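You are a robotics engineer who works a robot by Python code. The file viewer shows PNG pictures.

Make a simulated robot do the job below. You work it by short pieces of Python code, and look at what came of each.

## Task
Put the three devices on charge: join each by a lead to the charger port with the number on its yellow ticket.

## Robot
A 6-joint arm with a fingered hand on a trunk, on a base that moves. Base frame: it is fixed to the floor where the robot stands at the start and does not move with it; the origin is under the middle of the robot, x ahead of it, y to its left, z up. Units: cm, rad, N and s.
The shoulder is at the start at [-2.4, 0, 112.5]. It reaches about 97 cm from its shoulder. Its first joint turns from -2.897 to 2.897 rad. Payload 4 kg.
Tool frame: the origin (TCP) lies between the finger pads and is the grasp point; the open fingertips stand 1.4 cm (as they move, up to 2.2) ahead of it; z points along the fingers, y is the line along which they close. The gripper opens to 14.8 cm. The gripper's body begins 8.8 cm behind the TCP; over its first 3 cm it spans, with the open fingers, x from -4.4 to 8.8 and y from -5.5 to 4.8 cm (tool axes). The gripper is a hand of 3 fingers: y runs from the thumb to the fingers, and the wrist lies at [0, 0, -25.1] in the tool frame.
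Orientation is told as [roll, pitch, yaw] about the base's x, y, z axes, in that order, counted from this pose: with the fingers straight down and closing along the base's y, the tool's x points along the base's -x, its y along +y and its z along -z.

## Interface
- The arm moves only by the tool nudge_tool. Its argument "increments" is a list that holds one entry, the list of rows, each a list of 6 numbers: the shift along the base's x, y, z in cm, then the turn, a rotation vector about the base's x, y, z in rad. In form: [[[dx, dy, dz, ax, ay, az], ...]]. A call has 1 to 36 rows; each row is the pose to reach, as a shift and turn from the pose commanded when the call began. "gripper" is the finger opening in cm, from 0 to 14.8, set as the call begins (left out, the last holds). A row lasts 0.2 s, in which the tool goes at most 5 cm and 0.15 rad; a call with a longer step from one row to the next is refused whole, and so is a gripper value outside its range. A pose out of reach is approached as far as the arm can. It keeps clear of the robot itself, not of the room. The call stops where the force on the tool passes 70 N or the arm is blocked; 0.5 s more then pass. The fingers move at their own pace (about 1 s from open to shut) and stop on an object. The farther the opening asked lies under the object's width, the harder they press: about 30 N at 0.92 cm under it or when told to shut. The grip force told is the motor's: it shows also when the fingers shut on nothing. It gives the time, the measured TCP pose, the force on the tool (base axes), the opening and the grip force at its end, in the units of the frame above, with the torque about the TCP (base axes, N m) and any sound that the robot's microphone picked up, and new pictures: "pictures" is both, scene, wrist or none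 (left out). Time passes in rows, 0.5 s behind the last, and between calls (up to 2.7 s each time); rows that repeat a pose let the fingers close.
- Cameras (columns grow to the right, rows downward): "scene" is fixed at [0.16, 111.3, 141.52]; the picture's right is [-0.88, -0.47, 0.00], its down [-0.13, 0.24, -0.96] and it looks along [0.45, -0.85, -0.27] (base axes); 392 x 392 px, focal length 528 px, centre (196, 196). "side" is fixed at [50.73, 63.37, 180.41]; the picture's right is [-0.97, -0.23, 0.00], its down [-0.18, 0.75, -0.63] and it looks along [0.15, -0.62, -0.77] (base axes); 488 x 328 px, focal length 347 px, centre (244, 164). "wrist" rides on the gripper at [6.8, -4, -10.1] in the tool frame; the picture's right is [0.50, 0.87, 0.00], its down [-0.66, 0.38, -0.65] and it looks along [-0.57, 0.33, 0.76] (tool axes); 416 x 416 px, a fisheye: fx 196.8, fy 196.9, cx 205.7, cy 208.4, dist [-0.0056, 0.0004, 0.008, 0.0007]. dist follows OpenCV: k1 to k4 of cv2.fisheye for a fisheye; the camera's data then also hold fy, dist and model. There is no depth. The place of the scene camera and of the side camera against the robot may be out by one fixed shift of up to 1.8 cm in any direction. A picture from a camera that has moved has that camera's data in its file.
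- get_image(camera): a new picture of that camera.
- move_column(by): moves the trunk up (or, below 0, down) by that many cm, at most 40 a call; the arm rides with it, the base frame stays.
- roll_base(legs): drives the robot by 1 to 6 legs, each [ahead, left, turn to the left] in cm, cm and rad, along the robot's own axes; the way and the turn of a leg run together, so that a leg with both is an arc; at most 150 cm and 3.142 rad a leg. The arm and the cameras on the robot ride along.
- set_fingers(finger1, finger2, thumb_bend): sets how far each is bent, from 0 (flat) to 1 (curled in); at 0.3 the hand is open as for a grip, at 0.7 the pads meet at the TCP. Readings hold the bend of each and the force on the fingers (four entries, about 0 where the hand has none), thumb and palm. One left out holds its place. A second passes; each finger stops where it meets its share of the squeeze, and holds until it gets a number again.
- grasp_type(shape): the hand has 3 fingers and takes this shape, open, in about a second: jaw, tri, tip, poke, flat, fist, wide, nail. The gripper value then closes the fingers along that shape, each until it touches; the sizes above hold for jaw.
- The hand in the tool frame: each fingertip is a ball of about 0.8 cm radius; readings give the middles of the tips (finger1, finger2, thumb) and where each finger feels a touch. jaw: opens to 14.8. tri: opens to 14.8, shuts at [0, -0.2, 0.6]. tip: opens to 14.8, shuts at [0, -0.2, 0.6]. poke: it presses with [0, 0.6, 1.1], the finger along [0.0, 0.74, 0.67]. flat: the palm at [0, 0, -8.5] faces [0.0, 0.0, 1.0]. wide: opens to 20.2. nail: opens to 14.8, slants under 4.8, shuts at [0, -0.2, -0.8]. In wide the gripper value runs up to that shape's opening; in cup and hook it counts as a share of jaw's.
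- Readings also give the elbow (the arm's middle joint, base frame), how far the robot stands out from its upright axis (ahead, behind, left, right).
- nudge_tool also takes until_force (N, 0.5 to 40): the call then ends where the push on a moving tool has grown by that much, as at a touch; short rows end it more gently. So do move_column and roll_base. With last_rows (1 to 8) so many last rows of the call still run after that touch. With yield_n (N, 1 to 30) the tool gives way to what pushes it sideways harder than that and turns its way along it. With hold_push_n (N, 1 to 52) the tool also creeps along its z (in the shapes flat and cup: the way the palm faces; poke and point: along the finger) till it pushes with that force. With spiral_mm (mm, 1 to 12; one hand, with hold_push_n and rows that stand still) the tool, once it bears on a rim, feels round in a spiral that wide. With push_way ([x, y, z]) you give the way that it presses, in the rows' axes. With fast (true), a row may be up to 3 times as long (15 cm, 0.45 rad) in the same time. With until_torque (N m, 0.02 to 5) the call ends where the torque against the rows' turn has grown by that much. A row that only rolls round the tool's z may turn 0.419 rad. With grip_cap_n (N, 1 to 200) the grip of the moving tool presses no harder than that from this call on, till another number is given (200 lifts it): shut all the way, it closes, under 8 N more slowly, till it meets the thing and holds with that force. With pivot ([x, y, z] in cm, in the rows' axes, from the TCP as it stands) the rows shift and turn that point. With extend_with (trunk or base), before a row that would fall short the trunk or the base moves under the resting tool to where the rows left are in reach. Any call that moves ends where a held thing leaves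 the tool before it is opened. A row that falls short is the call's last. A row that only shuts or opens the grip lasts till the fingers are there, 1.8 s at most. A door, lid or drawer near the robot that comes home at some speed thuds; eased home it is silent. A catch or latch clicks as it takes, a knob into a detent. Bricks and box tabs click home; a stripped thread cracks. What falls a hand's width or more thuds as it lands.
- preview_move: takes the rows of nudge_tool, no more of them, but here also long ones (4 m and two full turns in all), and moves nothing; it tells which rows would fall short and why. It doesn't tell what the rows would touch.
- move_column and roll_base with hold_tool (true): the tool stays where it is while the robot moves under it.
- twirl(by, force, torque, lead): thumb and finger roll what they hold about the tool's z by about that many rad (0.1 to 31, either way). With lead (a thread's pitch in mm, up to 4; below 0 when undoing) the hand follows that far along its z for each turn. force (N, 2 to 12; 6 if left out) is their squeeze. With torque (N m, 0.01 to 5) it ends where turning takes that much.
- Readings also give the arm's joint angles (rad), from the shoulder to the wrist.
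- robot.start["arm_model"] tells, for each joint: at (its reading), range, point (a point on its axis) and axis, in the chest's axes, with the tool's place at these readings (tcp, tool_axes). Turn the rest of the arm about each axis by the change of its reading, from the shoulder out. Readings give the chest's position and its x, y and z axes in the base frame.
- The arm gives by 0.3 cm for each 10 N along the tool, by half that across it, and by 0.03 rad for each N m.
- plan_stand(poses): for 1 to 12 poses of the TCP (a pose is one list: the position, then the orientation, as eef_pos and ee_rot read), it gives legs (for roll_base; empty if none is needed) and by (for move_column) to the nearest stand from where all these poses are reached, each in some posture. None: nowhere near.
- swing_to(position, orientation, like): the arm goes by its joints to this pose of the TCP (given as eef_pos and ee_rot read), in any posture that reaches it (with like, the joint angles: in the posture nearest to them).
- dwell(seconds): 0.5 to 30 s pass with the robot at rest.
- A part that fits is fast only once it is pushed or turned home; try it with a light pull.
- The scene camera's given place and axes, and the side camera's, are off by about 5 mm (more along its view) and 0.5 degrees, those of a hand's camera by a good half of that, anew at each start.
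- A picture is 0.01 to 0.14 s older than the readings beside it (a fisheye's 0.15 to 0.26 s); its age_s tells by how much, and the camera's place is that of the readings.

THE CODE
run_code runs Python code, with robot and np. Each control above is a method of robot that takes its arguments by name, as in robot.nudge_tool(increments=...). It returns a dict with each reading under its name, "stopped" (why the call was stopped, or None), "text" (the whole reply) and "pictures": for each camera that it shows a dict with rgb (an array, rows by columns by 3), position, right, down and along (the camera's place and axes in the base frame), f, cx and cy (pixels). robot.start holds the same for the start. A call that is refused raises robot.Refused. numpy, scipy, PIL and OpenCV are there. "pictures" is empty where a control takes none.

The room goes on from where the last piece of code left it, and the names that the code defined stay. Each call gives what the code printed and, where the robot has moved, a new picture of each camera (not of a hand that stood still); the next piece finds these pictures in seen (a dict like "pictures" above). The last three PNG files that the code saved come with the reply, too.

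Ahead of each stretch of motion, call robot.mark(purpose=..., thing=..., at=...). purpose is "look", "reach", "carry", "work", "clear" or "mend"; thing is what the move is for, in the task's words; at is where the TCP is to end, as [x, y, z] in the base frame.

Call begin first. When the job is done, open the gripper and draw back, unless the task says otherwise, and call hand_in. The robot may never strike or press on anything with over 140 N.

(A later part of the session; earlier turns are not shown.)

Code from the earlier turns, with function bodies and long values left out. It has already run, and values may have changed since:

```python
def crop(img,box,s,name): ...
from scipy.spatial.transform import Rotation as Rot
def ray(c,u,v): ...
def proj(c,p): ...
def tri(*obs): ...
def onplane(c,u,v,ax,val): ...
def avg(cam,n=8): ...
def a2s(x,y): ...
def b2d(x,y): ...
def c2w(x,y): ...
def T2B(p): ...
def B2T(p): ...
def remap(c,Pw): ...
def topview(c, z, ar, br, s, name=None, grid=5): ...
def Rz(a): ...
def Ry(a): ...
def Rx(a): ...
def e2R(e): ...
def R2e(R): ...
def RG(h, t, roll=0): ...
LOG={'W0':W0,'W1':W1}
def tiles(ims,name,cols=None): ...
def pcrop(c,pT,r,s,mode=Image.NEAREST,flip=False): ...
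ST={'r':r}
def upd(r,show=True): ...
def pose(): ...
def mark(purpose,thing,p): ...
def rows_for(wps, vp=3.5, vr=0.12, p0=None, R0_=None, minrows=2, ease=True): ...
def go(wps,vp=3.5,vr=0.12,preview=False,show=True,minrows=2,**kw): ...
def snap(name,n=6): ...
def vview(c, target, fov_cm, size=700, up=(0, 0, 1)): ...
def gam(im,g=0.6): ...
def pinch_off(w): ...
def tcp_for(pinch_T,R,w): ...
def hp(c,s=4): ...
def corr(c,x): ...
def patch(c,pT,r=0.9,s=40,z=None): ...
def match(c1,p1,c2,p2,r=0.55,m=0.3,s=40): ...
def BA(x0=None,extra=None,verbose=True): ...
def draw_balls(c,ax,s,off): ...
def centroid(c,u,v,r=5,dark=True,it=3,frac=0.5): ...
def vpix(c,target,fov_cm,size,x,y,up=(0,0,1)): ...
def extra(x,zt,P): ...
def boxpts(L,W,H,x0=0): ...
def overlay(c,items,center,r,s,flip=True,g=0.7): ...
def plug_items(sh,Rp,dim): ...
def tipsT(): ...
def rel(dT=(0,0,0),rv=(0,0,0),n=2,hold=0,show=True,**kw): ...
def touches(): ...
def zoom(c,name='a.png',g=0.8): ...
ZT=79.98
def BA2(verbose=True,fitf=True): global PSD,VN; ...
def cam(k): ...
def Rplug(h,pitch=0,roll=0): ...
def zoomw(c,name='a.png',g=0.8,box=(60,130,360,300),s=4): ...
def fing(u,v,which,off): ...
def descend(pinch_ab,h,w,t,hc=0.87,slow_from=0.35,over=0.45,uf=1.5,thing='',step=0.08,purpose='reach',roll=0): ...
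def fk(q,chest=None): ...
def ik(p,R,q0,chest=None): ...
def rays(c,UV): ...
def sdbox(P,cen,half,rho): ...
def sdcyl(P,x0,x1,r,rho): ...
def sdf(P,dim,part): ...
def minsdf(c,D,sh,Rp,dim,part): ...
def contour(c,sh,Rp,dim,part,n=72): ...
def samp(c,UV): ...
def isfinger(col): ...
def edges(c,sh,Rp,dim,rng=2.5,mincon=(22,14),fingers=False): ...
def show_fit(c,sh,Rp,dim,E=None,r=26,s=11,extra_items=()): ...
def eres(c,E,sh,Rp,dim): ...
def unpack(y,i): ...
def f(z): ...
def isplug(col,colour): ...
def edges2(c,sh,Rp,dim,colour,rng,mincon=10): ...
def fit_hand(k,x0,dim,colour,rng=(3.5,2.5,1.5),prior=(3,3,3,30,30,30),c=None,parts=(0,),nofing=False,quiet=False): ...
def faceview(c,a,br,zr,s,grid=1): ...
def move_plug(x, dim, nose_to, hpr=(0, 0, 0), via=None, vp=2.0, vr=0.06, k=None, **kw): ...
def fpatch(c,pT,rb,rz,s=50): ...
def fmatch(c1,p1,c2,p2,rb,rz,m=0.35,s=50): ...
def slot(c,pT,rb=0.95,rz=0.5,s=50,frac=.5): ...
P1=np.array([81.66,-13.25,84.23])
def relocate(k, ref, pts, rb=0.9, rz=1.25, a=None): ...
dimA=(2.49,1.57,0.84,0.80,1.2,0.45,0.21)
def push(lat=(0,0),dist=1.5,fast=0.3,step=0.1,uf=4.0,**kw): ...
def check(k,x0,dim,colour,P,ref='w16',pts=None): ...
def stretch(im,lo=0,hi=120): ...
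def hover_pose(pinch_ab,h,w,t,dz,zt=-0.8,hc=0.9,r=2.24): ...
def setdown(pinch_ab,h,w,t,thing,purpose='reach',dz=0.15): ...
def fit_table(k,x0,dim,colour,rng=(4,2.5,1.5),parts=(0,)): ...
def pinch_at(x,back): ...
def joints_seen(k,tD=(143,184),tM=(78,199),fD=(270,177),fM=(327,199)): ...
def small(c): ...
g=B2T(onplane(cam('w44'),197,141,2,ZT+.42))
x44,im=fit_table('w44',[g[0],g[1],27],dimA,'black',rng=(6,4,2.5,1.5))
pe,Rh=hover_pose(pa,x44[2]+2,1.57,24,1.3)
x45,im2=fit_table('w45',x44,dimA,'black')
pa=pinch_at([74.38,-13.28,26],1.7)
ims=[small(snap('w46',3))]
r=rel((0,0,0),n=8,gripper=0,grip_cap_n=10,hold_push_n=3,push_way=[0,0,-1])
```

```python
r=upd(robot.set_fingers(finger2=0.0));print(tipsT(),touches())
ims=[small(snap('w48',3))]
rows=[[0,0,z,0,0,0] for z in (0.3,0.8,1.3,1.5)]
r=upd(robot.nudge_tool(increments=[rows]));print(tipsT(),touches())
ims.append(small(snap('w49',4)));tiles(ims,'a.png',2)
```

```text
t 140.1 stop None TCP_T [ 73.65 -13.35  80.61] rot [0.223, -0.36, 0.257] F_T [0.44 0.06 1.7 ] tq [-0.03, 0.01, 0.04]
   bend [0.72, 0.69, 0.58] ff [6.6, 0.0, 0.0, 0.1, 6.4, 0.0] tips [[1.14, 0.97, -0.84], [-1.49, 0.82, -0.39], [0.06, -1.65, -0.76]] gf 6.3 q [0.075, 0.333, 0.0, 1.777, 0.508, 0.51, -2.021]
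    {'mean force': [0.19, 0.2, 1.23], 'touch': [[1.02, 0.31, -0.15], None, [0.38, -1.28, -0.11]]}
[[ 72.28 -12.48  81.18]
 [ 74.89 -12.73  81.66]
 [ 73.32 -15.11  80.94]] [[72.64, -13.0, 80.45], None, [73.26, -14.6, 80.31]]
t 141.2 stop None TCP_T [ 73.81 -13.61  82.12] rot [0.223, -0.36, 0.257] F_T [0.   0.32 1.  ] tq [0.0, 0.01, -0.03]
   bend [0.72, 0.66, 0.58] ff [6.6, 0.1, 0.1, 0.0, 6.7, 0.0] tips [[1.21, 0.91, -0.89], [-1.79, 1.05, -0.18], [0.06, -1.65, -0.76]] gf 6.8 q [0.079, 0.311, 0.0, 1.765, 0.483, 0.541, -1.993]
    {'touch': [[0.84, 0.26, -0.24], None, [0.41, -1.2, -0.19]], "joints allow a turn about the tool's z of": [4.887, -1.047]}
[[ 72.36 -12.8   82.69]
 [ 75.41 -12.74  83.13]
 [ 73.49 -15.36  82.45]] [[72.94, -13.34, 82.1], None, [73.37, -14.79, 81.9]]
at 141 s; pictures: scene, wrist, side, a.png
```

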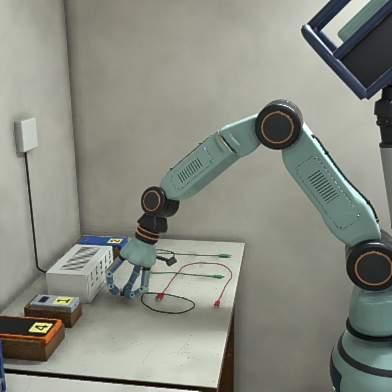

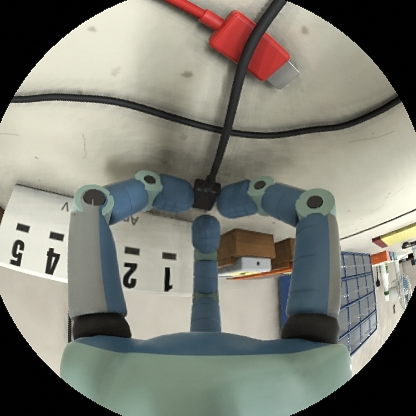

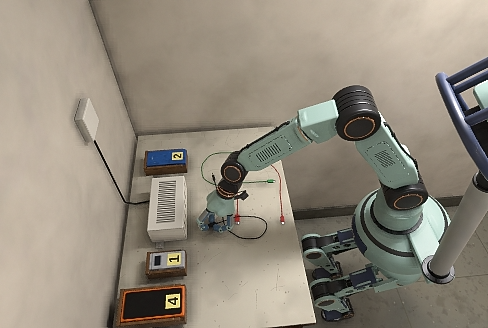

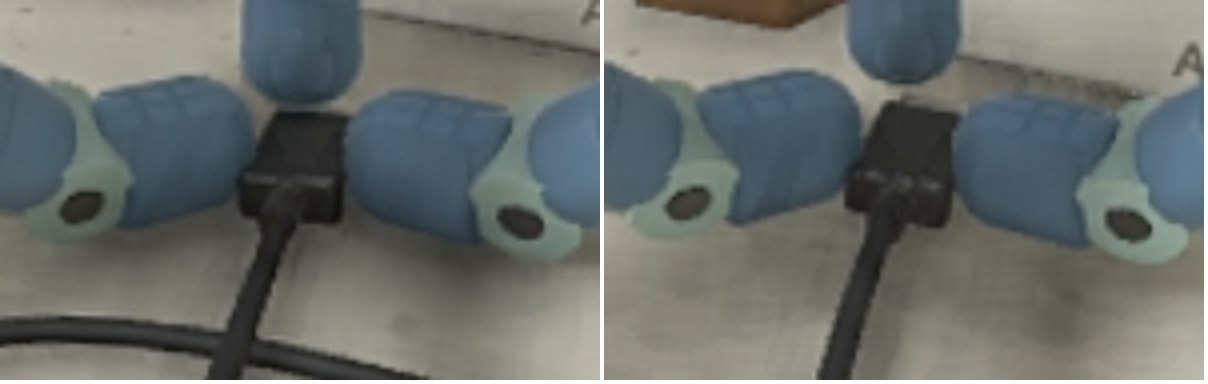

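```python
pe=T2B([73.3,-12.8,87.0]);mark('carry','black lead, USB-A plug to port 1',pe)
r=go([(pe,RG(10,25))],vp=1.2,vr=0.07,grip_cap_n=30);print(tipsT(),touches())
ims=[small(snap('w50',3))]
for i in range(3):
    r=upd(robot.set_fingers(finger2=0.0))
    if r['finger forces'][0]<2 or r['bend'][1]<0.14:break
ims.append(small(snap('w51',4)));tiles(ims,'a.png',2);print(tipsT(),touches())
```

```text
t 142.9 stop None TCP_T [ 73.36 -12.75  87.11] rot [0.232, -0.374, -0.061] F_T [ 0.95  0.31 -0.8 ] tq [0.0, 0.0, 0.03]
   bend [0.72, 0.38, 0.58] ff [6.4, 0.0, 0.1, 0.0, 6.5, 0.0] tips [[0.96, 0.97, -0.97], [-5.83, 3.4, 0.19], [0.06, -1.65, -0.76]] gf 6.0 q [-0.003, 0.197, 0.0, 1.794, 0.159, 0.504, -1.346]
    {'touch': [[1.01, 0.36, -0.21], None, [0.34, -1.19, -0.23]], "joints allow a turn about the tool's z of": [4.363, -1.571]}
[[ 72.42 -11.58  87.85]
 [ 79.46 -11.66  89.8 ]
 [ 72.51 -14.33  87.42]] [[72.52, -12.07, 87.01], None, [72.63, -13.76, 86.94]]
t 144.1 stop None TCP_T [ 73.36 -12.76  87.09] rot [0.231, -0.375, -0.059] F_T [-0.48 -0.15  0.1 ] tq [-0.01, 0.01, 0.0]
   bend [0.73, 0.14, 0.99] ff [5.0, 0.0, 0.1, 0.1, 5.9, 0.0] tips [[0.96, 0.97, -0.97], [-8.64, 4.94, -0.52], [0.06, -1.65, -0.76]] gf 5.4 q [-0.003, 0.199, 0.0, 1.794, 0.159, 0.506, -1.347]
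    {'mean force': [0.22, -0.07, -0.08], 'touch': [[0.75, 0.16, -0.28], None, [0.47, -1.48, -0.13]]}
t 145.0 stop None TCP_T [ 73.36 -12.76  87.09] rot [0.231, -0.375, -0.059] F_T [0.58 0.75 0.  ] tq [-0.01, 0.01, -0.01]
   bend [0.74, 0.01, 0.56] ff [4.5, 0.1, 0.0, 0.0, 5.2, 0.1] tips [[0.99, 0.75, -1.12], [-9.64, 5.57, -1.43], [0.06, -1.65, -0.76]] gf 4.9 q [-0.003, 0.199, 0.0, 1.794, 0.159, 0.506, -1.347]
    {'mean force': [-0.17, -0.05, 0.14], 'touch': [[0.75, 0.14, -0.37], None, [0.37, -1.37, 0.03]]}
[[ 72.26 -11.8   87.9 ]
 [ 82.69 -11.1   93.1 ]
 [ 72.51 -14.34  87.4 ]] [[72.6, -12.4, 87.18], None, [72.65, -13.91, 86.64]]
at 145 s; pictures: scene, wrist, side, a.png
```

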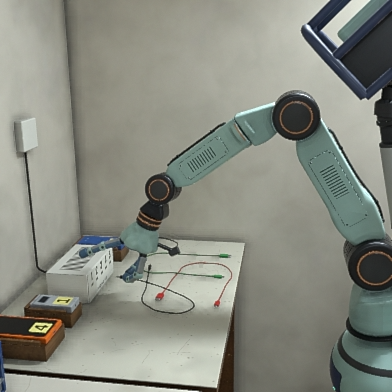

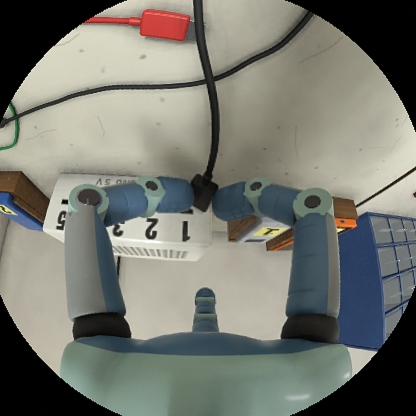

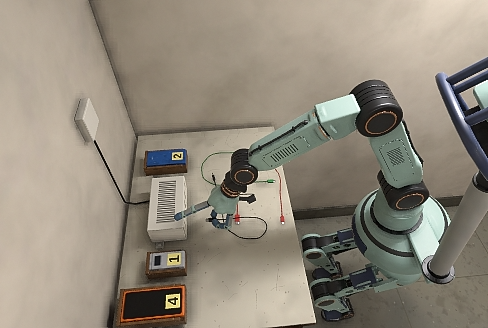

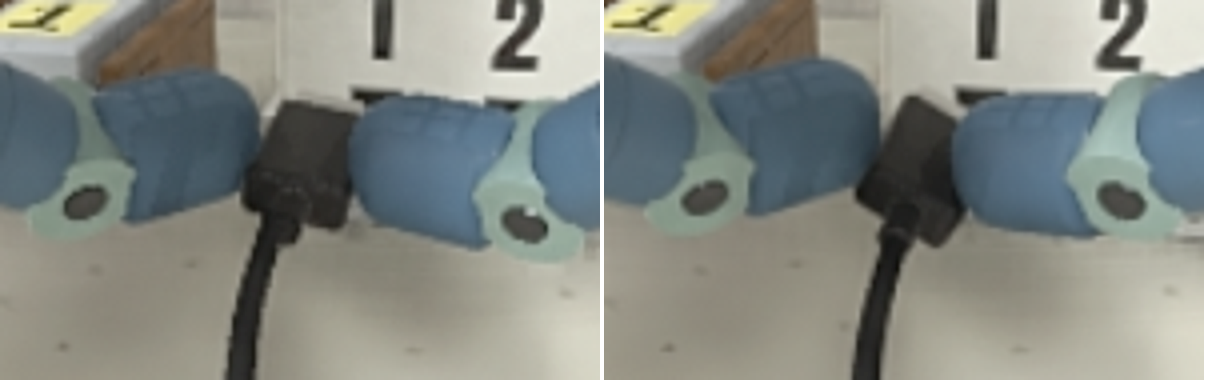

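```python
import inspect
c=snap('w52',6)
zoom(c,'a.png')
from PIL import Image
Image.fromarray(np.clip(c['rgb'],0,255).astype(np.uint8)).resize((1040,1040),Image.LANCZOS).save('b.png')
s=avg('side',4)
Image.fromarray(np.clip(s['rgb'],0,255).astype(np.uint8)).resize((1464,984),Image.LANCZOS).save('c.png')
print(ST['r']['text'])
print(robot.start['text'] if 'text' in robot.start else robot.start.keys())
```

```text
t: 145.0
eef_pos: [73.51, 11.88, 87.09]
ee_rot: [0.231, -0.375, -0.059]
contact_force: [0.3, 0.9, 0.0]
mean force: [-0.17, -0.05, 0.14]
wrist_torque: [-0.01, 0.01, -0.01]
gripper_width: 1.19
gripper_force: 4.9
shape: fingers
bend: [0.74, 0.01, 0.56]
finger forces: [4.5, 0.1, 0.0, 0.0, 5.2, 0.1]
fingertips: [[0.99, 0.75, -1.12], [-9.64, 5.57, -1.43], [0.06, -1.65, -0.76]]
touch: [[0.75, 0.14, -0.37], -, [0.37, -1.37, 0.03]]
joint angles: [-0.003, 0.199, 0.0, 1.794, 0.159, 0.506, -1.347]
elbow: [36.1, -2.97, 127.18]
trunk travel left (down, up): [-9.7, 22.0]
robot x, y, heading: [21.29, -8.08, 0.327]
stands out: [66.6, 31.7, 34.8, 26.0]
chest position: [15.5, -10.06, 95.21]
chest axes: [[0.9245, 0.3135, -0.2171], [-0.3211, 0.947, 0.0], [0.2056, 0.0697, 0.9762]]
t: 0.0
eef_pos: [28.85, -27.07, 132.08]
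ee_rot: [0.0, 0.0, 0.0]
contact_force: [0.4, -0.2, -0.1]
wrist_torque: [0.01, 0.0, 0.0]
gripper_width: 14.75
gripper_force: 0.1
shape: jaw
bend: [0.3, 0.3, 0.3]
finger forces: [0.1, 0.2, 0.1, 0.1, 0.0, 0.1]
fingertips: [[7.14, 4.13, 0.65], [-7.08, 4.08, 0.55], [-0.03, -8.22, 0.59]]
joint angles: [0.822, 0.002, 0.0, 1.358, 0.098, 1.689, -2.377]
elbow: [5.01, -2.99, 149.37]
trunk travel left (down, up): [-27.5, 4.2]
robot x, y, heading: [-0.45, -0.34, 0.002]
stands out: [37.1, 27.8, 34.8, 36.1]
chest position: [-5.3, 0.03, 112.96]
chest axes: [[0.9912, 0.0, -0.1322], [0.0, 1.0, 0.0], [0.1322, 0.0, 0.9912]]
at 146 s; pictures: a.png, b.png, c.png
```

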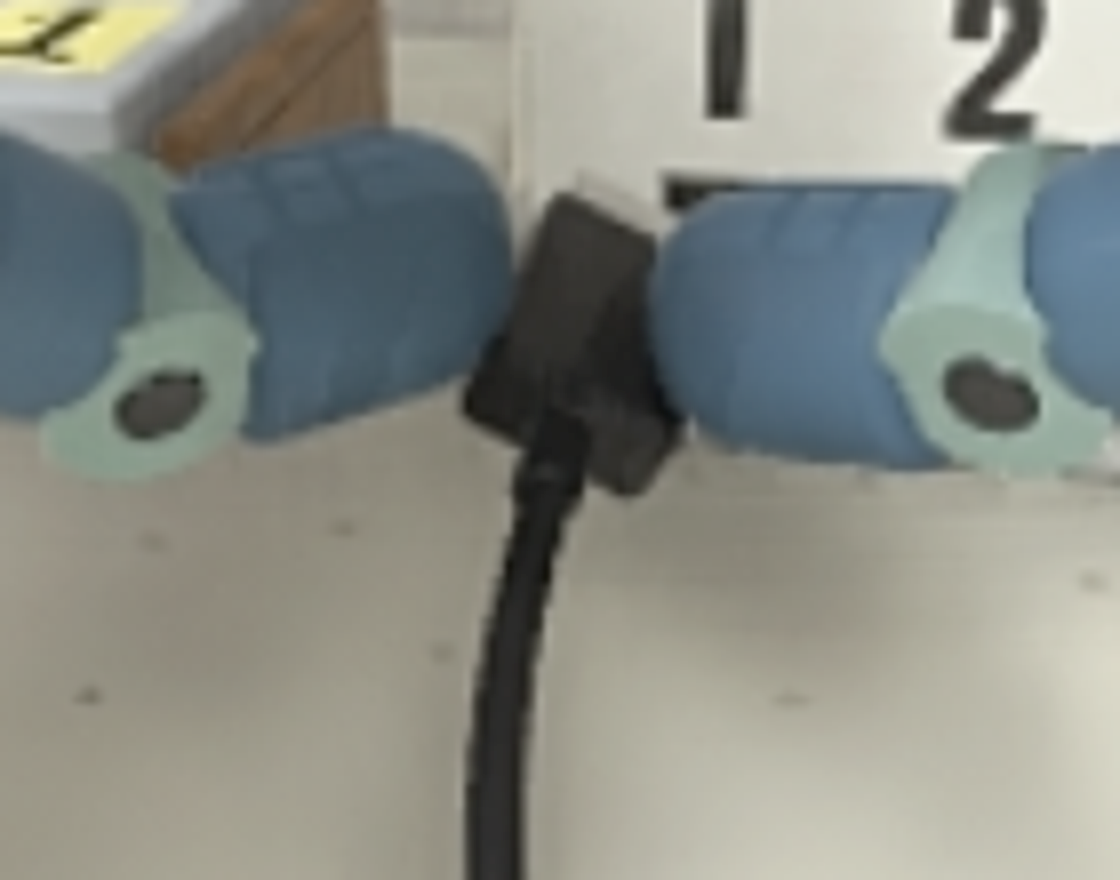

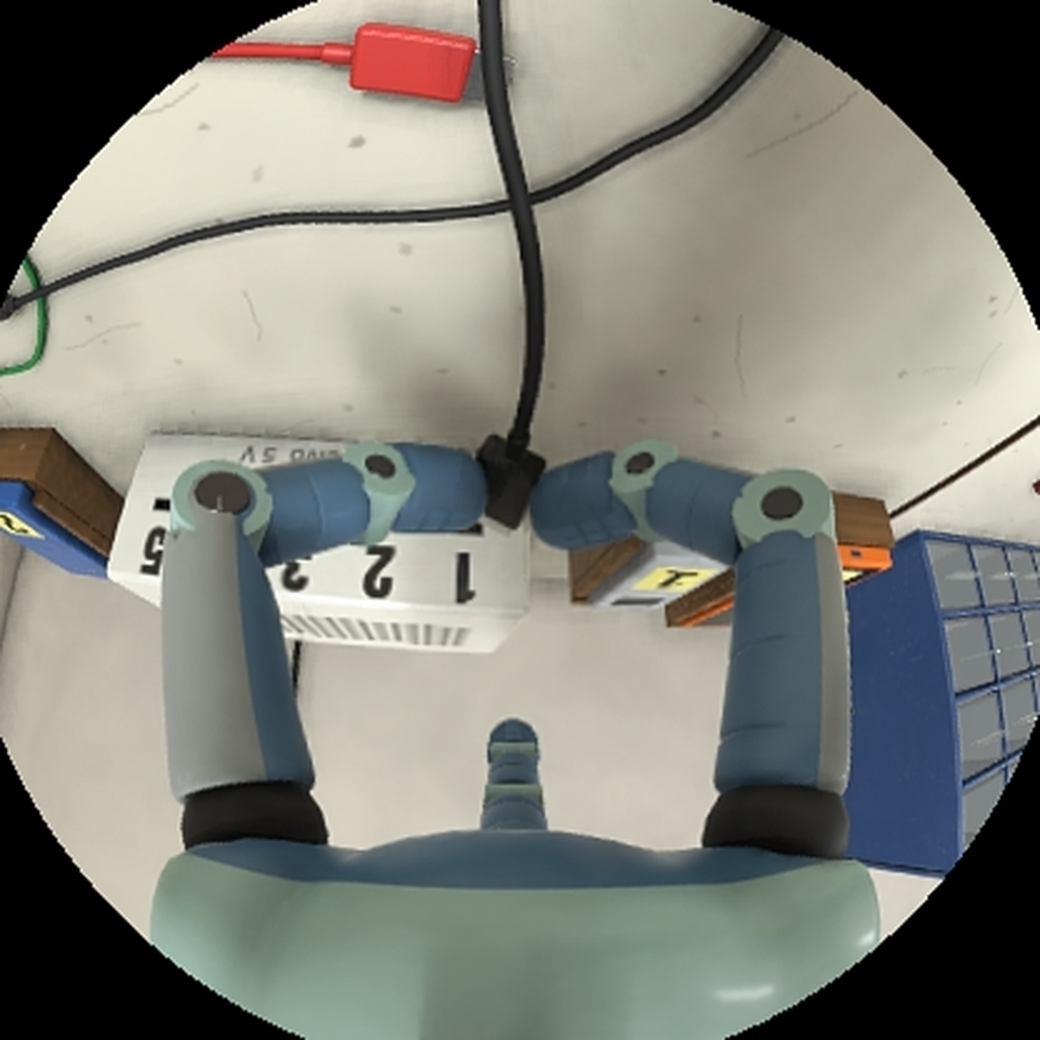

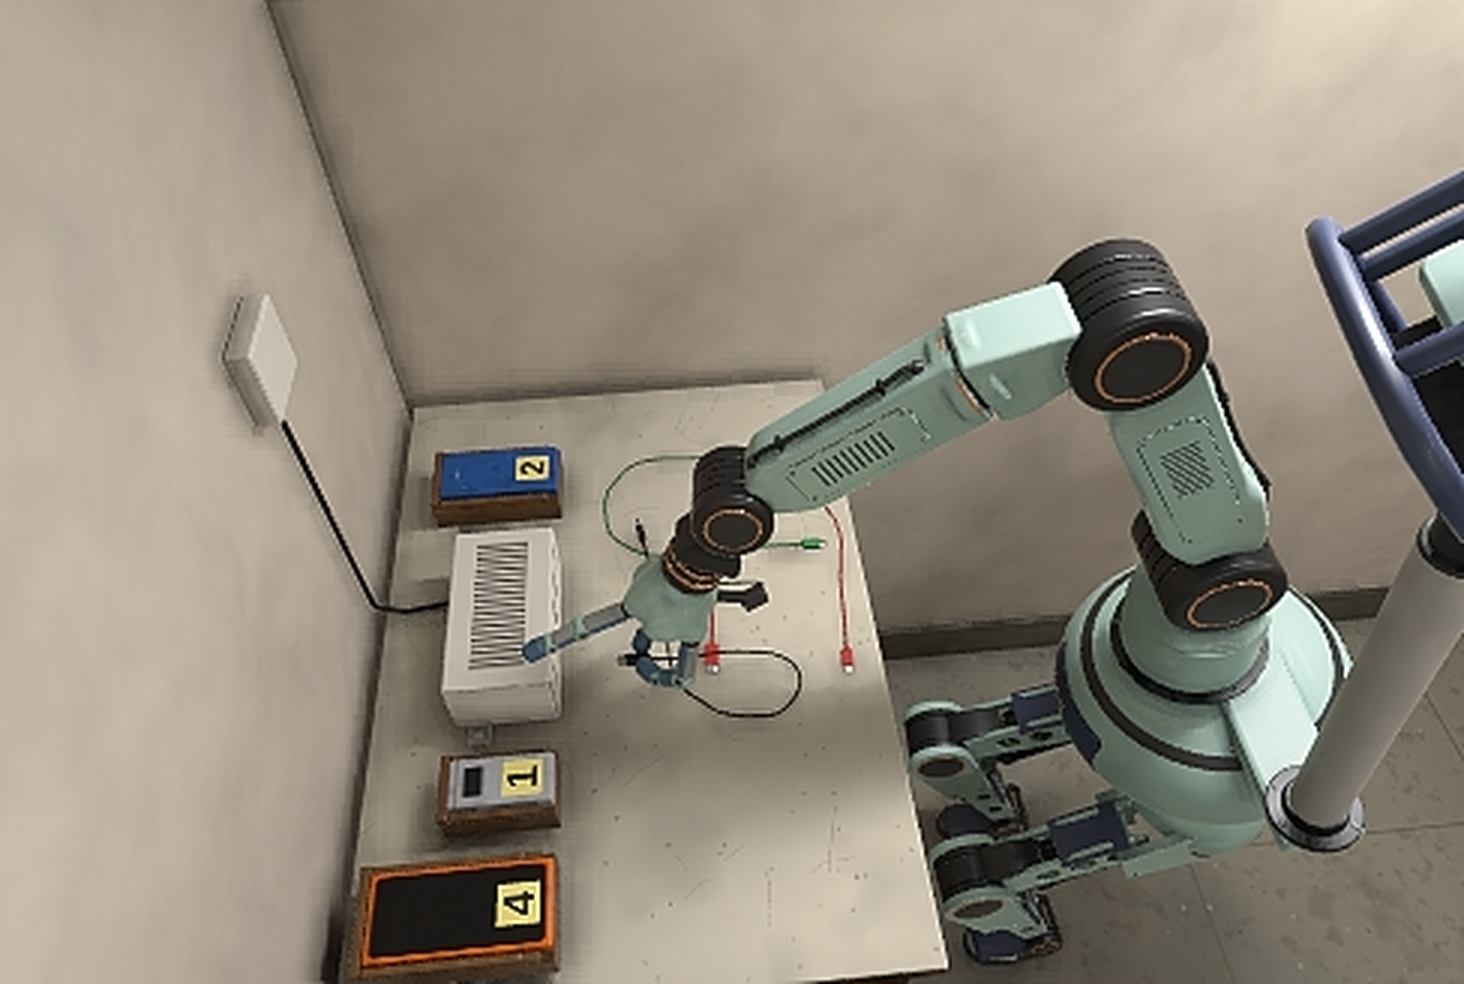

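```python
print(tipsT(),touches())
res=[]
for x0 in [[75.0,-12.6,86.0,-5,0,28],[75.3,-12.6,86.2,0,10,30],[74.8,-12.6,85.8,-10,-10,30]]:
    x,im,nose=fit_hand('w52',x0,dimA,'black');res.append((x,im))
res[0][1].save('a.png');res[1][1].save('b.png');res[2][1].save('c.png')
```

```text
[[ 72.26 -11.8   87.9 ]
 [ 82.69 -11.1   93.1 ]
 [ 72.51 -14.34  87.4 ]] [[72.6, -12.4, 87.18], None, [72.65, -13.91, 86.64]]
w52 shoulder [ 74.78 -12.94  86.3 ] h,pitch,roll [-11.7   -0.09  40.83] sd [0.23 0.06 0.08 1.92 2.6  4.02] nose [ 75.57 -13.1   86.3 ] rms 2.0 20
w52 shoulder [ 74.09 -13.11  86.8 ] h,pitch,roll [-1.64  7.   25.4 ] sd [0.1  0.02 0.04 0.4  0.97 1.22] nose [ 74.88 -13.13  86.89] rms 0.76 36
w52 shoulder [ 76.43 -12.75  85.88] h,pitch,roll [-16.22  23.75  30.88] sd [0.47 0.08 0.16 4.44 6.79 4.17] nose [ 77.14 -12.96  86.2 ] rms 1.99 27
at 146 s; pictures: a.png, b.png, c.png
```

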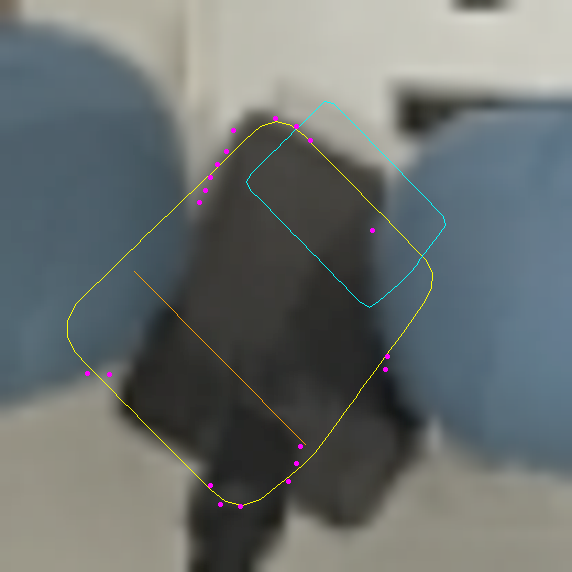

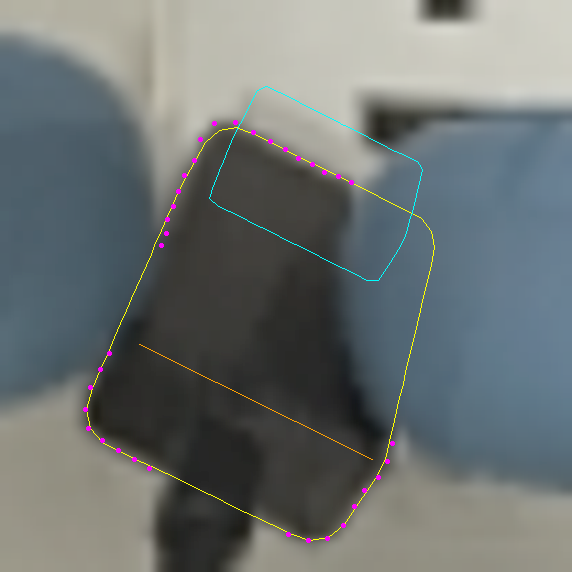

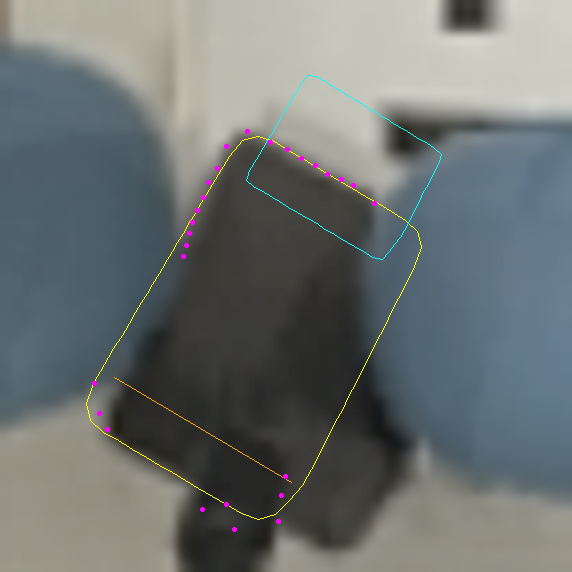

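```python
x52=res[1][0]
rows,pe=move_plug(x52,dimA,[80.7,-13.25,84.3],(0,0,0),via=[[79.2,-13.25,84.7]],vp=1.0,vr=0.05,k='w52')
print(len(rows),B2T(pe),rows[-1]);print(robot.preview_move(increments=[rows])['text'])
p,R=pose();dR=Rot.from_rotvec(rows[-1][3:]).as_matrix();R2=dR@R;p2=p+np.array(rows[-1][:3])
print(B2T(p2+np.array(ST['r']['fingertips'])@R2.T), B2T(p2+R2@np.array([0,0,-25.1])), B2T(p2+R2@np.array([6.8,-4,-10.1])))
```

```text
13 [ 79.03 -12.76  84.46] [5.53543, 1.85809, -2.58352, -0.45806, -0.02427, 0.00106]
every row is in reach
fingertips at the last pose, as now bent (base frame): [[77.6, 14.5, 84.8], [87.2, 20.6, 87.9], [78.7, 12.3, 85.5]]
[[ 78.18 -11.57  84.96]
 [ 89.15  -9.    88.05]
 [ 78.44 -14.08  85.56]] [ 71.64  -4.58 106.98] [ 68.82 -11.92  91.97]
at 146 s; pictures: scene, wrist, side
```

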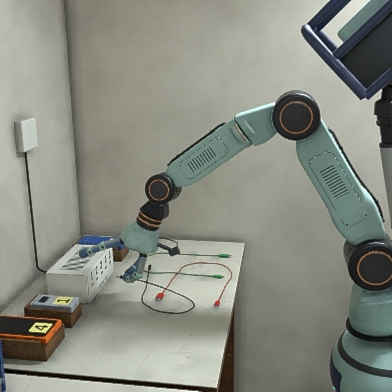

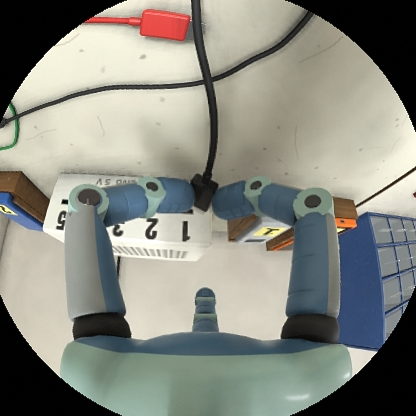

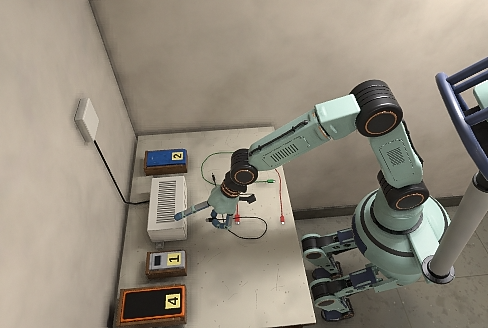

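```python
mark('carry','black lead USB plug to charger port 1',pe)
r=upd(robot.nudge_tool(increments=[rows],until_force=5));print(tipsT(),touches())
snap('w53',6)
x53=check('w53',[79.9,-13.25,84.3,0,0,0],dimA,'black',P1)
```

```text
t 147.8 stop stopped in row 7: the held thing left the tool; the commanded pose is now the measured one TCP_T [ 74.63 -12.71  85.86] rot [-0.02, -0.391, 0.034] F_T [ 0.25  0.12 -0.1 ] tq [-0.01, 0.04, 0.02]
   bend [0.74, 0.01, 1.0] ff [0.0, 0.1, 0.0, 0.1, 0.0, 0.0] tips [[1.07, 0.4, -1.27], [-9.85, 5.62, -1.37], [-0.01, -1.25, -1.06]] gf 0.0 q [-0.113, 0.279, 0.0, 1.681, -0.328, 0.634, -0.934]
    {"joints allow a turn about the tool's z of": [3.84, -2.094], 'stopped in row 7': 'the held thing left the tool; the commanded pose is now the measured one'}
[[ 73.35 -11.88  86.62]
 [ 84.53  -9.85  90.78]
 [ 73.88 -13.77  86.87]] []
w53 shoulder [ 79.9  -13.25  84.3 ] h,pitch,roll [0. 0. 0.] sd [ 3.  3.  3. 30. 30. 30.] nose [ 80.7  -13.25  84.3 ] rms 0.0 0
   [ 81.66 -13.23  86.47] [ 0.   -0.02] 0.98
   [ 81.66 -16.81  86.47] [-0.06 -0.04] 0.92
port seen at [ 81.66 -13.28  84.2 ] nose-port [-0.96  0.03  0.1 ]
at 148 s; pictures: scene, wrist, side, b.png, a.png
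```

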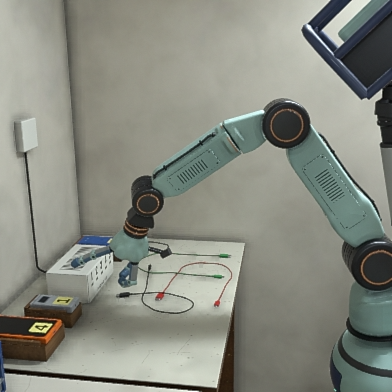

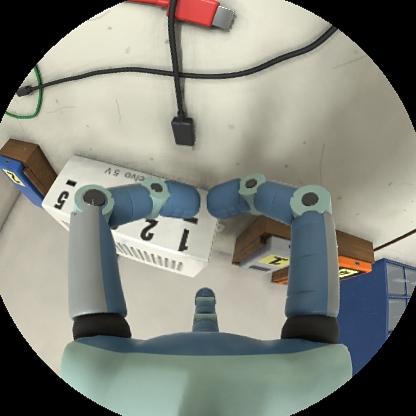

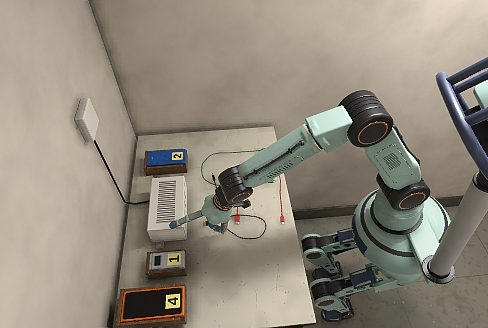

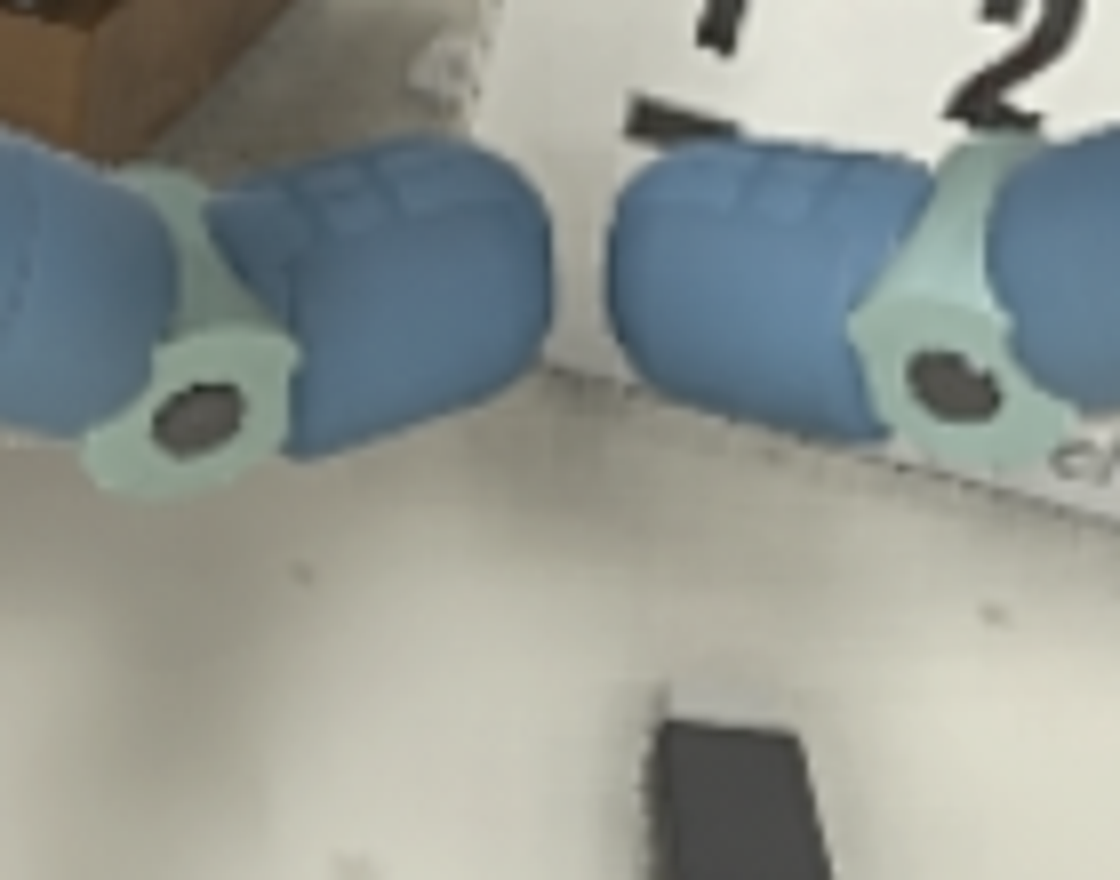

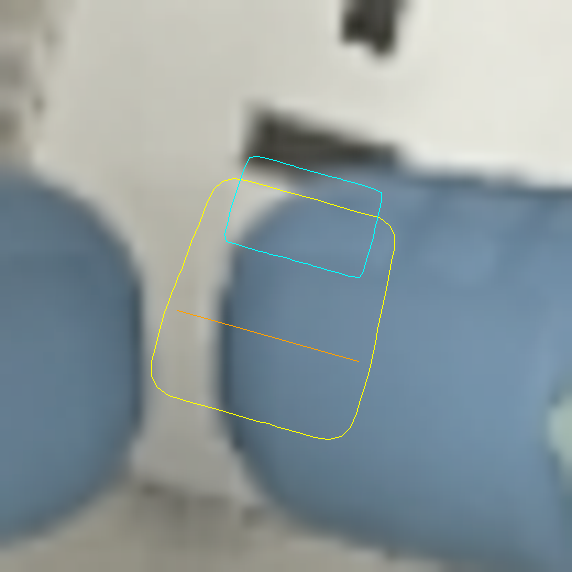

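```python
c=cam('w53')
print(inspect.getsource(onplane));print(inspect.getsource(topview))
for uv in [(184,144),(183,120)]:
    print(B2T(onplane(c,uv,ZT+0.6)))
topview(c,ZT+0.6,(62,80),(-20,-6),50,'a.png')
for k,v in LOG.items():
    if 'tips' in v:
        t=v['tips'];print(k,[ (round(float(np.hypot(*q[:2])),2),round(float(q[2]),2)) for q in t], B2T(v['tcp']+t@v['R'].T)[:,2].round(2))
```

```text
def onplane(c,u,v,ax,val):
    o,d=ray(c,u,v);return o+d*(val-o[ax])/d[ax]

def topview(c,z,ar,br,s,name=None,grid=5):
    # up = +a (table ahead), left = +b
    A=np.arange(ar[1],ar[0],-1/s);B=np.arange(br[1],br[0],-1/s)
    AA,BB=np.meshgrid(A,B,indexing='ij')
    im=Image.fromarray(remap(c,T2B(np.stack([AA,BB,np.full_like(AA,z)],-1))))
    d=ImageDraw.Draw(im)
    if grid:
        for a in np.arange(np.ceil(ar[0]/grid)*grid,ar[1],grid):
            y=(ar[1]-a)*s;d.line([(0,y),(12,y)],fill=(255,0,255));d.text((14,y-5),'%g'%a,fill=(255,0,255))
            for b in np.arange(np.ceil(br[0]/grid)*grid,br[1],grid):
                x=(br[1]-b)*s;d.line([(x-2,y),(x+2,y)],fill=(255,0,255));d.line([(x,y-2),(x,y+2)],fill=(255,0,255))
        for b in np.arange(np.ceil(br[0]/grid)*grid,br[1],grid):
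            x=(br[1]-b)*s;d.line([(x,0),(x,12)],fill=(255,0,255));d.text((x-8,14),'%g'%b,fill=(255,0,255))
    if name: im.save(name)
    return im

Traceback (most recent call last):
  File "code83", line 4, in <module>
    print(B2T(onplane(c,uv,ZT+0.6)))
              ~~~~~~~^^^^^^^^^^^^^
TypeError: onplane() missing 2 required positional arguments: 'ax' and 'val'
at 148 s; pictures: none, as the robot has not moved
```

```python
for uv in [(184,144),(183,120)]:
    print(B2T(onplane(c,*uv,2,ZT+0.6)))
topview(c,ZT+0.6,(62,80),(-20,-6),50,'a.png')
for k,v in LOG.items():
    if 'tips' in v:
        t=v['tips'];print(k,[ (round(float(np.hypot(*q[:2])),2),round(float(q[2]),2)) for q in t], B2T(v['tcp']+t@v['R'].T)[:,2].round(2))
```

```text
[ 75.53 -15.51  80.58]
[ 73.05 -15.87  80.58]
w2 [(2.85, 0.58), (10.94, -1.17), (2.84, 0.62)] [ 96.16 101.06  96.14]
w3 [(2.85, 0.58), (10.94, -1.17), (2.84, 0.62)] [83.93 89.81 83.89]
w4 [(2.88, 0.44), (10.94, -1.17), (2.84, 0.62)] [81.19 86.91 81.03]
w5 [(2.19, 0.76), (10.94, -1.17), (1.65, 0.86)] [81.02 86.93 81.03]
w6 [(1.35, 0.67), (10.94, -1.17), (0.87, 0.59)] [81.4  87.02 81.47]
w7 [(2.36, 0.5), (10.94, -1.17), (2.33, 0.59)] [81.14 86.86 81.07]
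w8 [(2.36, 0.5), (10.94, -1.17), (2.33, 0.59)] [81.02 86.76 80.95]
w9 [(1.82, 1.04), (10.94, -1.17), (0.49, 0.22)] [80.98 86.85 81.78]
w10 [(2.19, -0.76), (2.27, -0.83), (2.24, -0.82)] [83.98 84.66 84.03]
w10b [(2.19, -0.76), (2.22, -0.8), (2.24, -0.82)] [83.98 84.62 84.03]
w11 [(2.19, -0.76), (2.27, -0.83), (2.24, -0.82)] [80.93 82.48 80.94]
w12 [(1.59, -0.85), (0.81, -1.26), (1.62, -0.9)] [80.97 81.93 80.9 ]
w13 [(1.55, -0.89), (2.21, -0.51), (1.72, -0.91)] [81.   81.89 80.86]
w14 [(1.51, -0.96), (3.91, 0.05), (1.72, -0.89)] [85.08 86.23 84.92]
w15 [(1.51, -0.96), (9.17, -0.31), (1.77, -0.97)] [88.12 92.03 88.02]
w16 [(1.51, -0.96), (10.01, -0.58), (1.77, -0.97)] [84.83 89.06 84.54]
w17 [(1.51, -0.96), (10.01, -0.58), (1.77, -0.97)] [84.85 89.13 84.62]
w18 [(1.49, -0.89), (10.01, -0.58), (1.84, -0.94)] [84.7  89.09 84.56]
w19 [(1.49, -0.89), (10.01, -0.58), (1.77, -0.86)] [84.72 89.1  84.49]
w19b [(1.49, -0.89), (10.01, -0.58), (1.77, -0.86)] [84.72 89.1  84.49]
w20 [(1.39, -0.87), (10.01, -0.58), (1.81, -0.87)] [81.41 86.05 81.29]
w21 [(3.02, -0.82), (3.05, -0.8), (3.38, -0.66)] [81.08 83.15 80.89]
w22 [(2.4, -0.82), (2.24, -0.78), (2.29, -0.86)] [82.13 83.7  82.21]
w23 [(1.4, -0.88), (0.47, -1.55), (1.61, -1.07)] [81.37 82.12 81.1 ]
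w23b [(1.4, -0.88), (0.46, -1.57), (1.63, -0.88)] [81.38 82.14 80.98]
w24 [(1.46, -1.85), (8.49, -0.22), (2.23, -2.76)] [84.61 87.26 86.19]
w25 [(2.93, -0.87), (3.03, -0.75), (2.97, -0.81)] [83.39 85.27 83.28]
w26 [(2.08, -0.9), (8.74, -0.38), (2.25, -0.79)] [83.47 87.44 83.33]
w27 [(2.08, -0.9), (10.29, -0.79), (2.25, -0.79)] [83.47 88.5  83.33]
w28 [(1.69, -0.67), (11.15, -1.35), (1.85, -0.82)] [80.78 86.84 80.85]
w29_0 [(1.58, -0.72), (11.15, -1.35), (1.85, -0.82)] [80.85 86.86 80.87]
w29_1 [(1.58, -0.72), (11.15, -1.35), (1.85, -0.82)] [80.85 86.86 80.87]
w30 [(1.65, -0.29), (11.15, -1.35), (1.42, -0.43)] [80.88 87.24 80.97]
w30b [(1.65, -0.29), (11.15, -1.35), (1.42, -0.43)] [80.88 87.24 80.97]
w31 [(1.39, -0.49), (11.15, -1.35), (1.71, -0.11)] [82.81 88.97 82.4 ]
w32 [(1.34, -0.19), (11.15, -1.35), (1.69, 0.29)] [82.65 88.97 81.98]
w32b [(1.34, -0.19), (11.15, -1.35), (1.69, 0.29)] [82.65 88.97 81.98]
w33_0 [(0.71, -0.4), (11.15, -1.35), (1.1, 0.3)] [82.83 88.97 82.15]
w34 [(2.81, -0.77), (2.77, -0.88), (3.03, -0.84)] [82.97 85.01 83.02]
w35 [(1.58, -0.84), (1.53, -0.92), (1.58, -0.91)] [80.92 82.06 80.99]
w36 [(0.91, -0.8), (0.62, -0.89), (0.87, -0.82)] [81.16 81.74 81.2 ]
w37 [(2.37, -0.82), (2.36, -0.79), (2.35, -0.73)] [81.61 83.2  81.53]
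w38 [(2.37, -0.82), (2.36, -0.79), (2.35, -0.73)] [80.74 82.04 80.65]
w39 [(1.6, -0.85), (0.93, -1.12), (1.77, -0.86)] [80.94 81.8  80.89]
w40 [(1.77, -0.78), (1.18, -0.96), (1.67, -0.78)] [87.52 88.46 87.51]
w41 [(1.7, -0.79), (3.13, -0.12), (1.82, -0.75)] [87.55 88.43 87.48]
w42 [(1.72, -0.78), (0.99, -0.71), (2.02, -0.72)] [87.56 88.17 87.42]
w43 [(0.9, -0.57), (0.54, -0.72), (0.87, -0.71)] [87.5  88.01 87.62]
w44 [(0.9, -0.57), (0.54, -0.72), (0.87, -0.71)] [87.5  88.01 87.62]
w45 [(2.25, -0.89), (2.36, -0.83), (2.36, -0.87)] [82.05 83.44 82.04]
w46 [(2.33, -0.82), (2.36, -0.83), (2.27, -0.9)] [80.89 82.31 80.95]
w47 [(1.48, -0.92), (0.01, -1.29), (1.7, -0.87)] [81.23 81.76 81.04]
w48 [(1.5, -0.84), (1.7, -0.39), (1.65, -0.76)] [81.18 81.66 80.94]
w49 [(1.51, -0.89), (2.08, -0.18), (1.65, -0.76)] [82.69 83.13 82.45]
w50 [(1.36, -0.97), (6.75, 0.19), (1.65, -0.76)] [87.85 89.8  87.42]
w51 [(1.24, -1.12), (11.13, -1.43), (1.65, -0.76)] [87.9 93.1 87.4]
w52 [(1.24, -1.12), (11.13, -1.43), (1.65, -0.76)] [87.9 93.1 87.4]
w53 [(1.14, -1.27), (11.34, -1.37), (1.25, -1.06)] [86.62 90.78 86.87]
at 148 s; pictures: a.png
```

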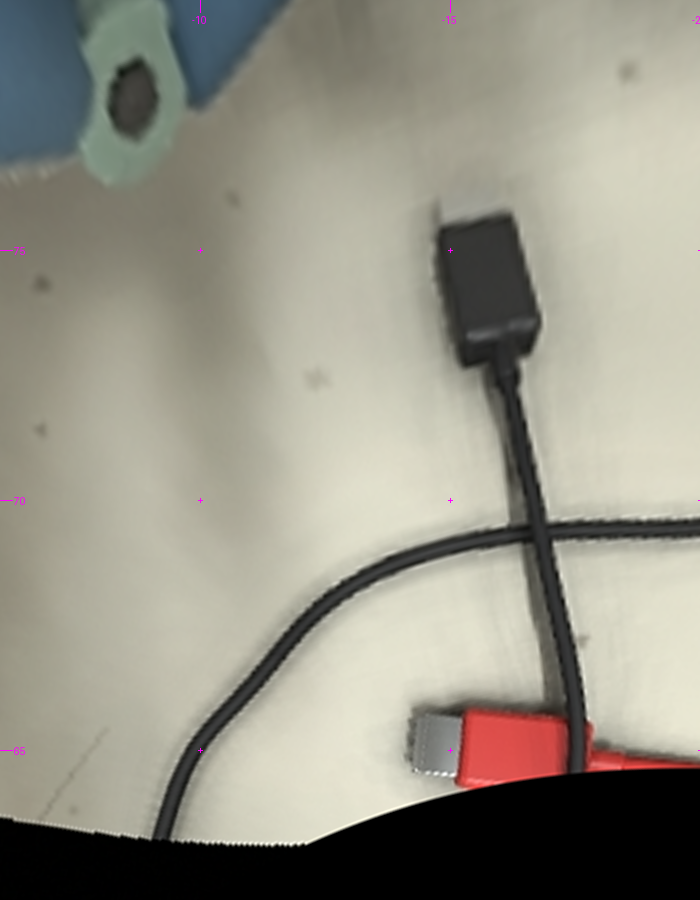

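```python
x,im=fit_table('w53',[75.4,-15.5,12],dimA,'black');im.save('a.png');xt=x
xh,im,nose=fit_hand('w53',[xt[0],xt[1],ZT+.42,xt[2],0,0],dimA,'black',prior=(3,3,.05,30,30,30))
for k in ['w4','w5','w6','w7','w8','w9','w12','w13','w14','w16','w18','w19','w47','w48','w52']:
    t=LOG[k]['tips'];print(k,np.linalg.norm(t[0]-t[2]).round(2),t[0],t[2])
ims=[]
for k in ['w7','w10','w14','w5']:
    ims.append(Image.fromarray(np.clip(LOG[k]['rgb'],0,255).astype(np.uint8)).crop((40,150,380,416)).resize((850,665),Image.LANCZOS))
W=Image.new('RGB',(1700,1330))
for i,m in enumerate(ims):W.paste(m,((i%2)*850,(i//2)*665))
W.save('b.png')
```

```text
w53 shoulder,heading [ 75.51 -15.45  13.88] rms 0.86 59
w53 shoulder [ 75.2  -15.4   80.67] h,pitch,roll [12.25 -5.07  0.89] sd [0.06 0.01 0.06 0.59 0.99 1.46] nose [ 75.98 -15.23  80.6 ] rms 0.86 58
w4 5.05 [2.43 1.55 0.44] [-0.06 -2.84  0.62]
w5 3.38 [1.86 1.15 0.76] [-0.03 -1.65  0.86]
w6 2.03 [1.01 0.9  0.67] [ 0.02 -0.87  0.59]
w7 4.05 [2.04 1.19 0.5 ] [ 0.03 -2.33  0.59]
w8 4.05 [2.04 1.19 0.5 ] [ 0.03 -2.33  0.59]
w9 2.41 [1.01 1.52 1.04] [-0.03 -0.49  0.22]
w12 2.95 [ 1.2   1.05 -0.85] [-0.06 -1.62 -0.9 ]
w13 2.96 [ 1.18  1.   -0.89] [ 0.   -1.72 -0.91]
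w14 2.85 [ 1.25  0.84 -0.96] [ 0.   -1.72 -0.89]
w16 2.87 [ 1.25  0.84 -0.96] [ 0.05 -1.77 -0.97]
w18 2.89 [ 1.31  0.72 -0.89] [-0.04 -1.84 -0.94]
w19 2.79 [ 1.31  0.72 -0.89] [ 0.05 -1.77 -0.86]
w47 2.89 [ 1.12  0.96 -0.92] [-0.02 -1.7  -0.87]
w48 2.83 [ 1.14  0.97 -0.84] [ 0.06 -1.65 -0.76]
w52 2.6 [ 0.99  0.75 -1.12] [ 0.06 -1.65 -0.76]
at 148 s; pictures: a.png, b.png
```

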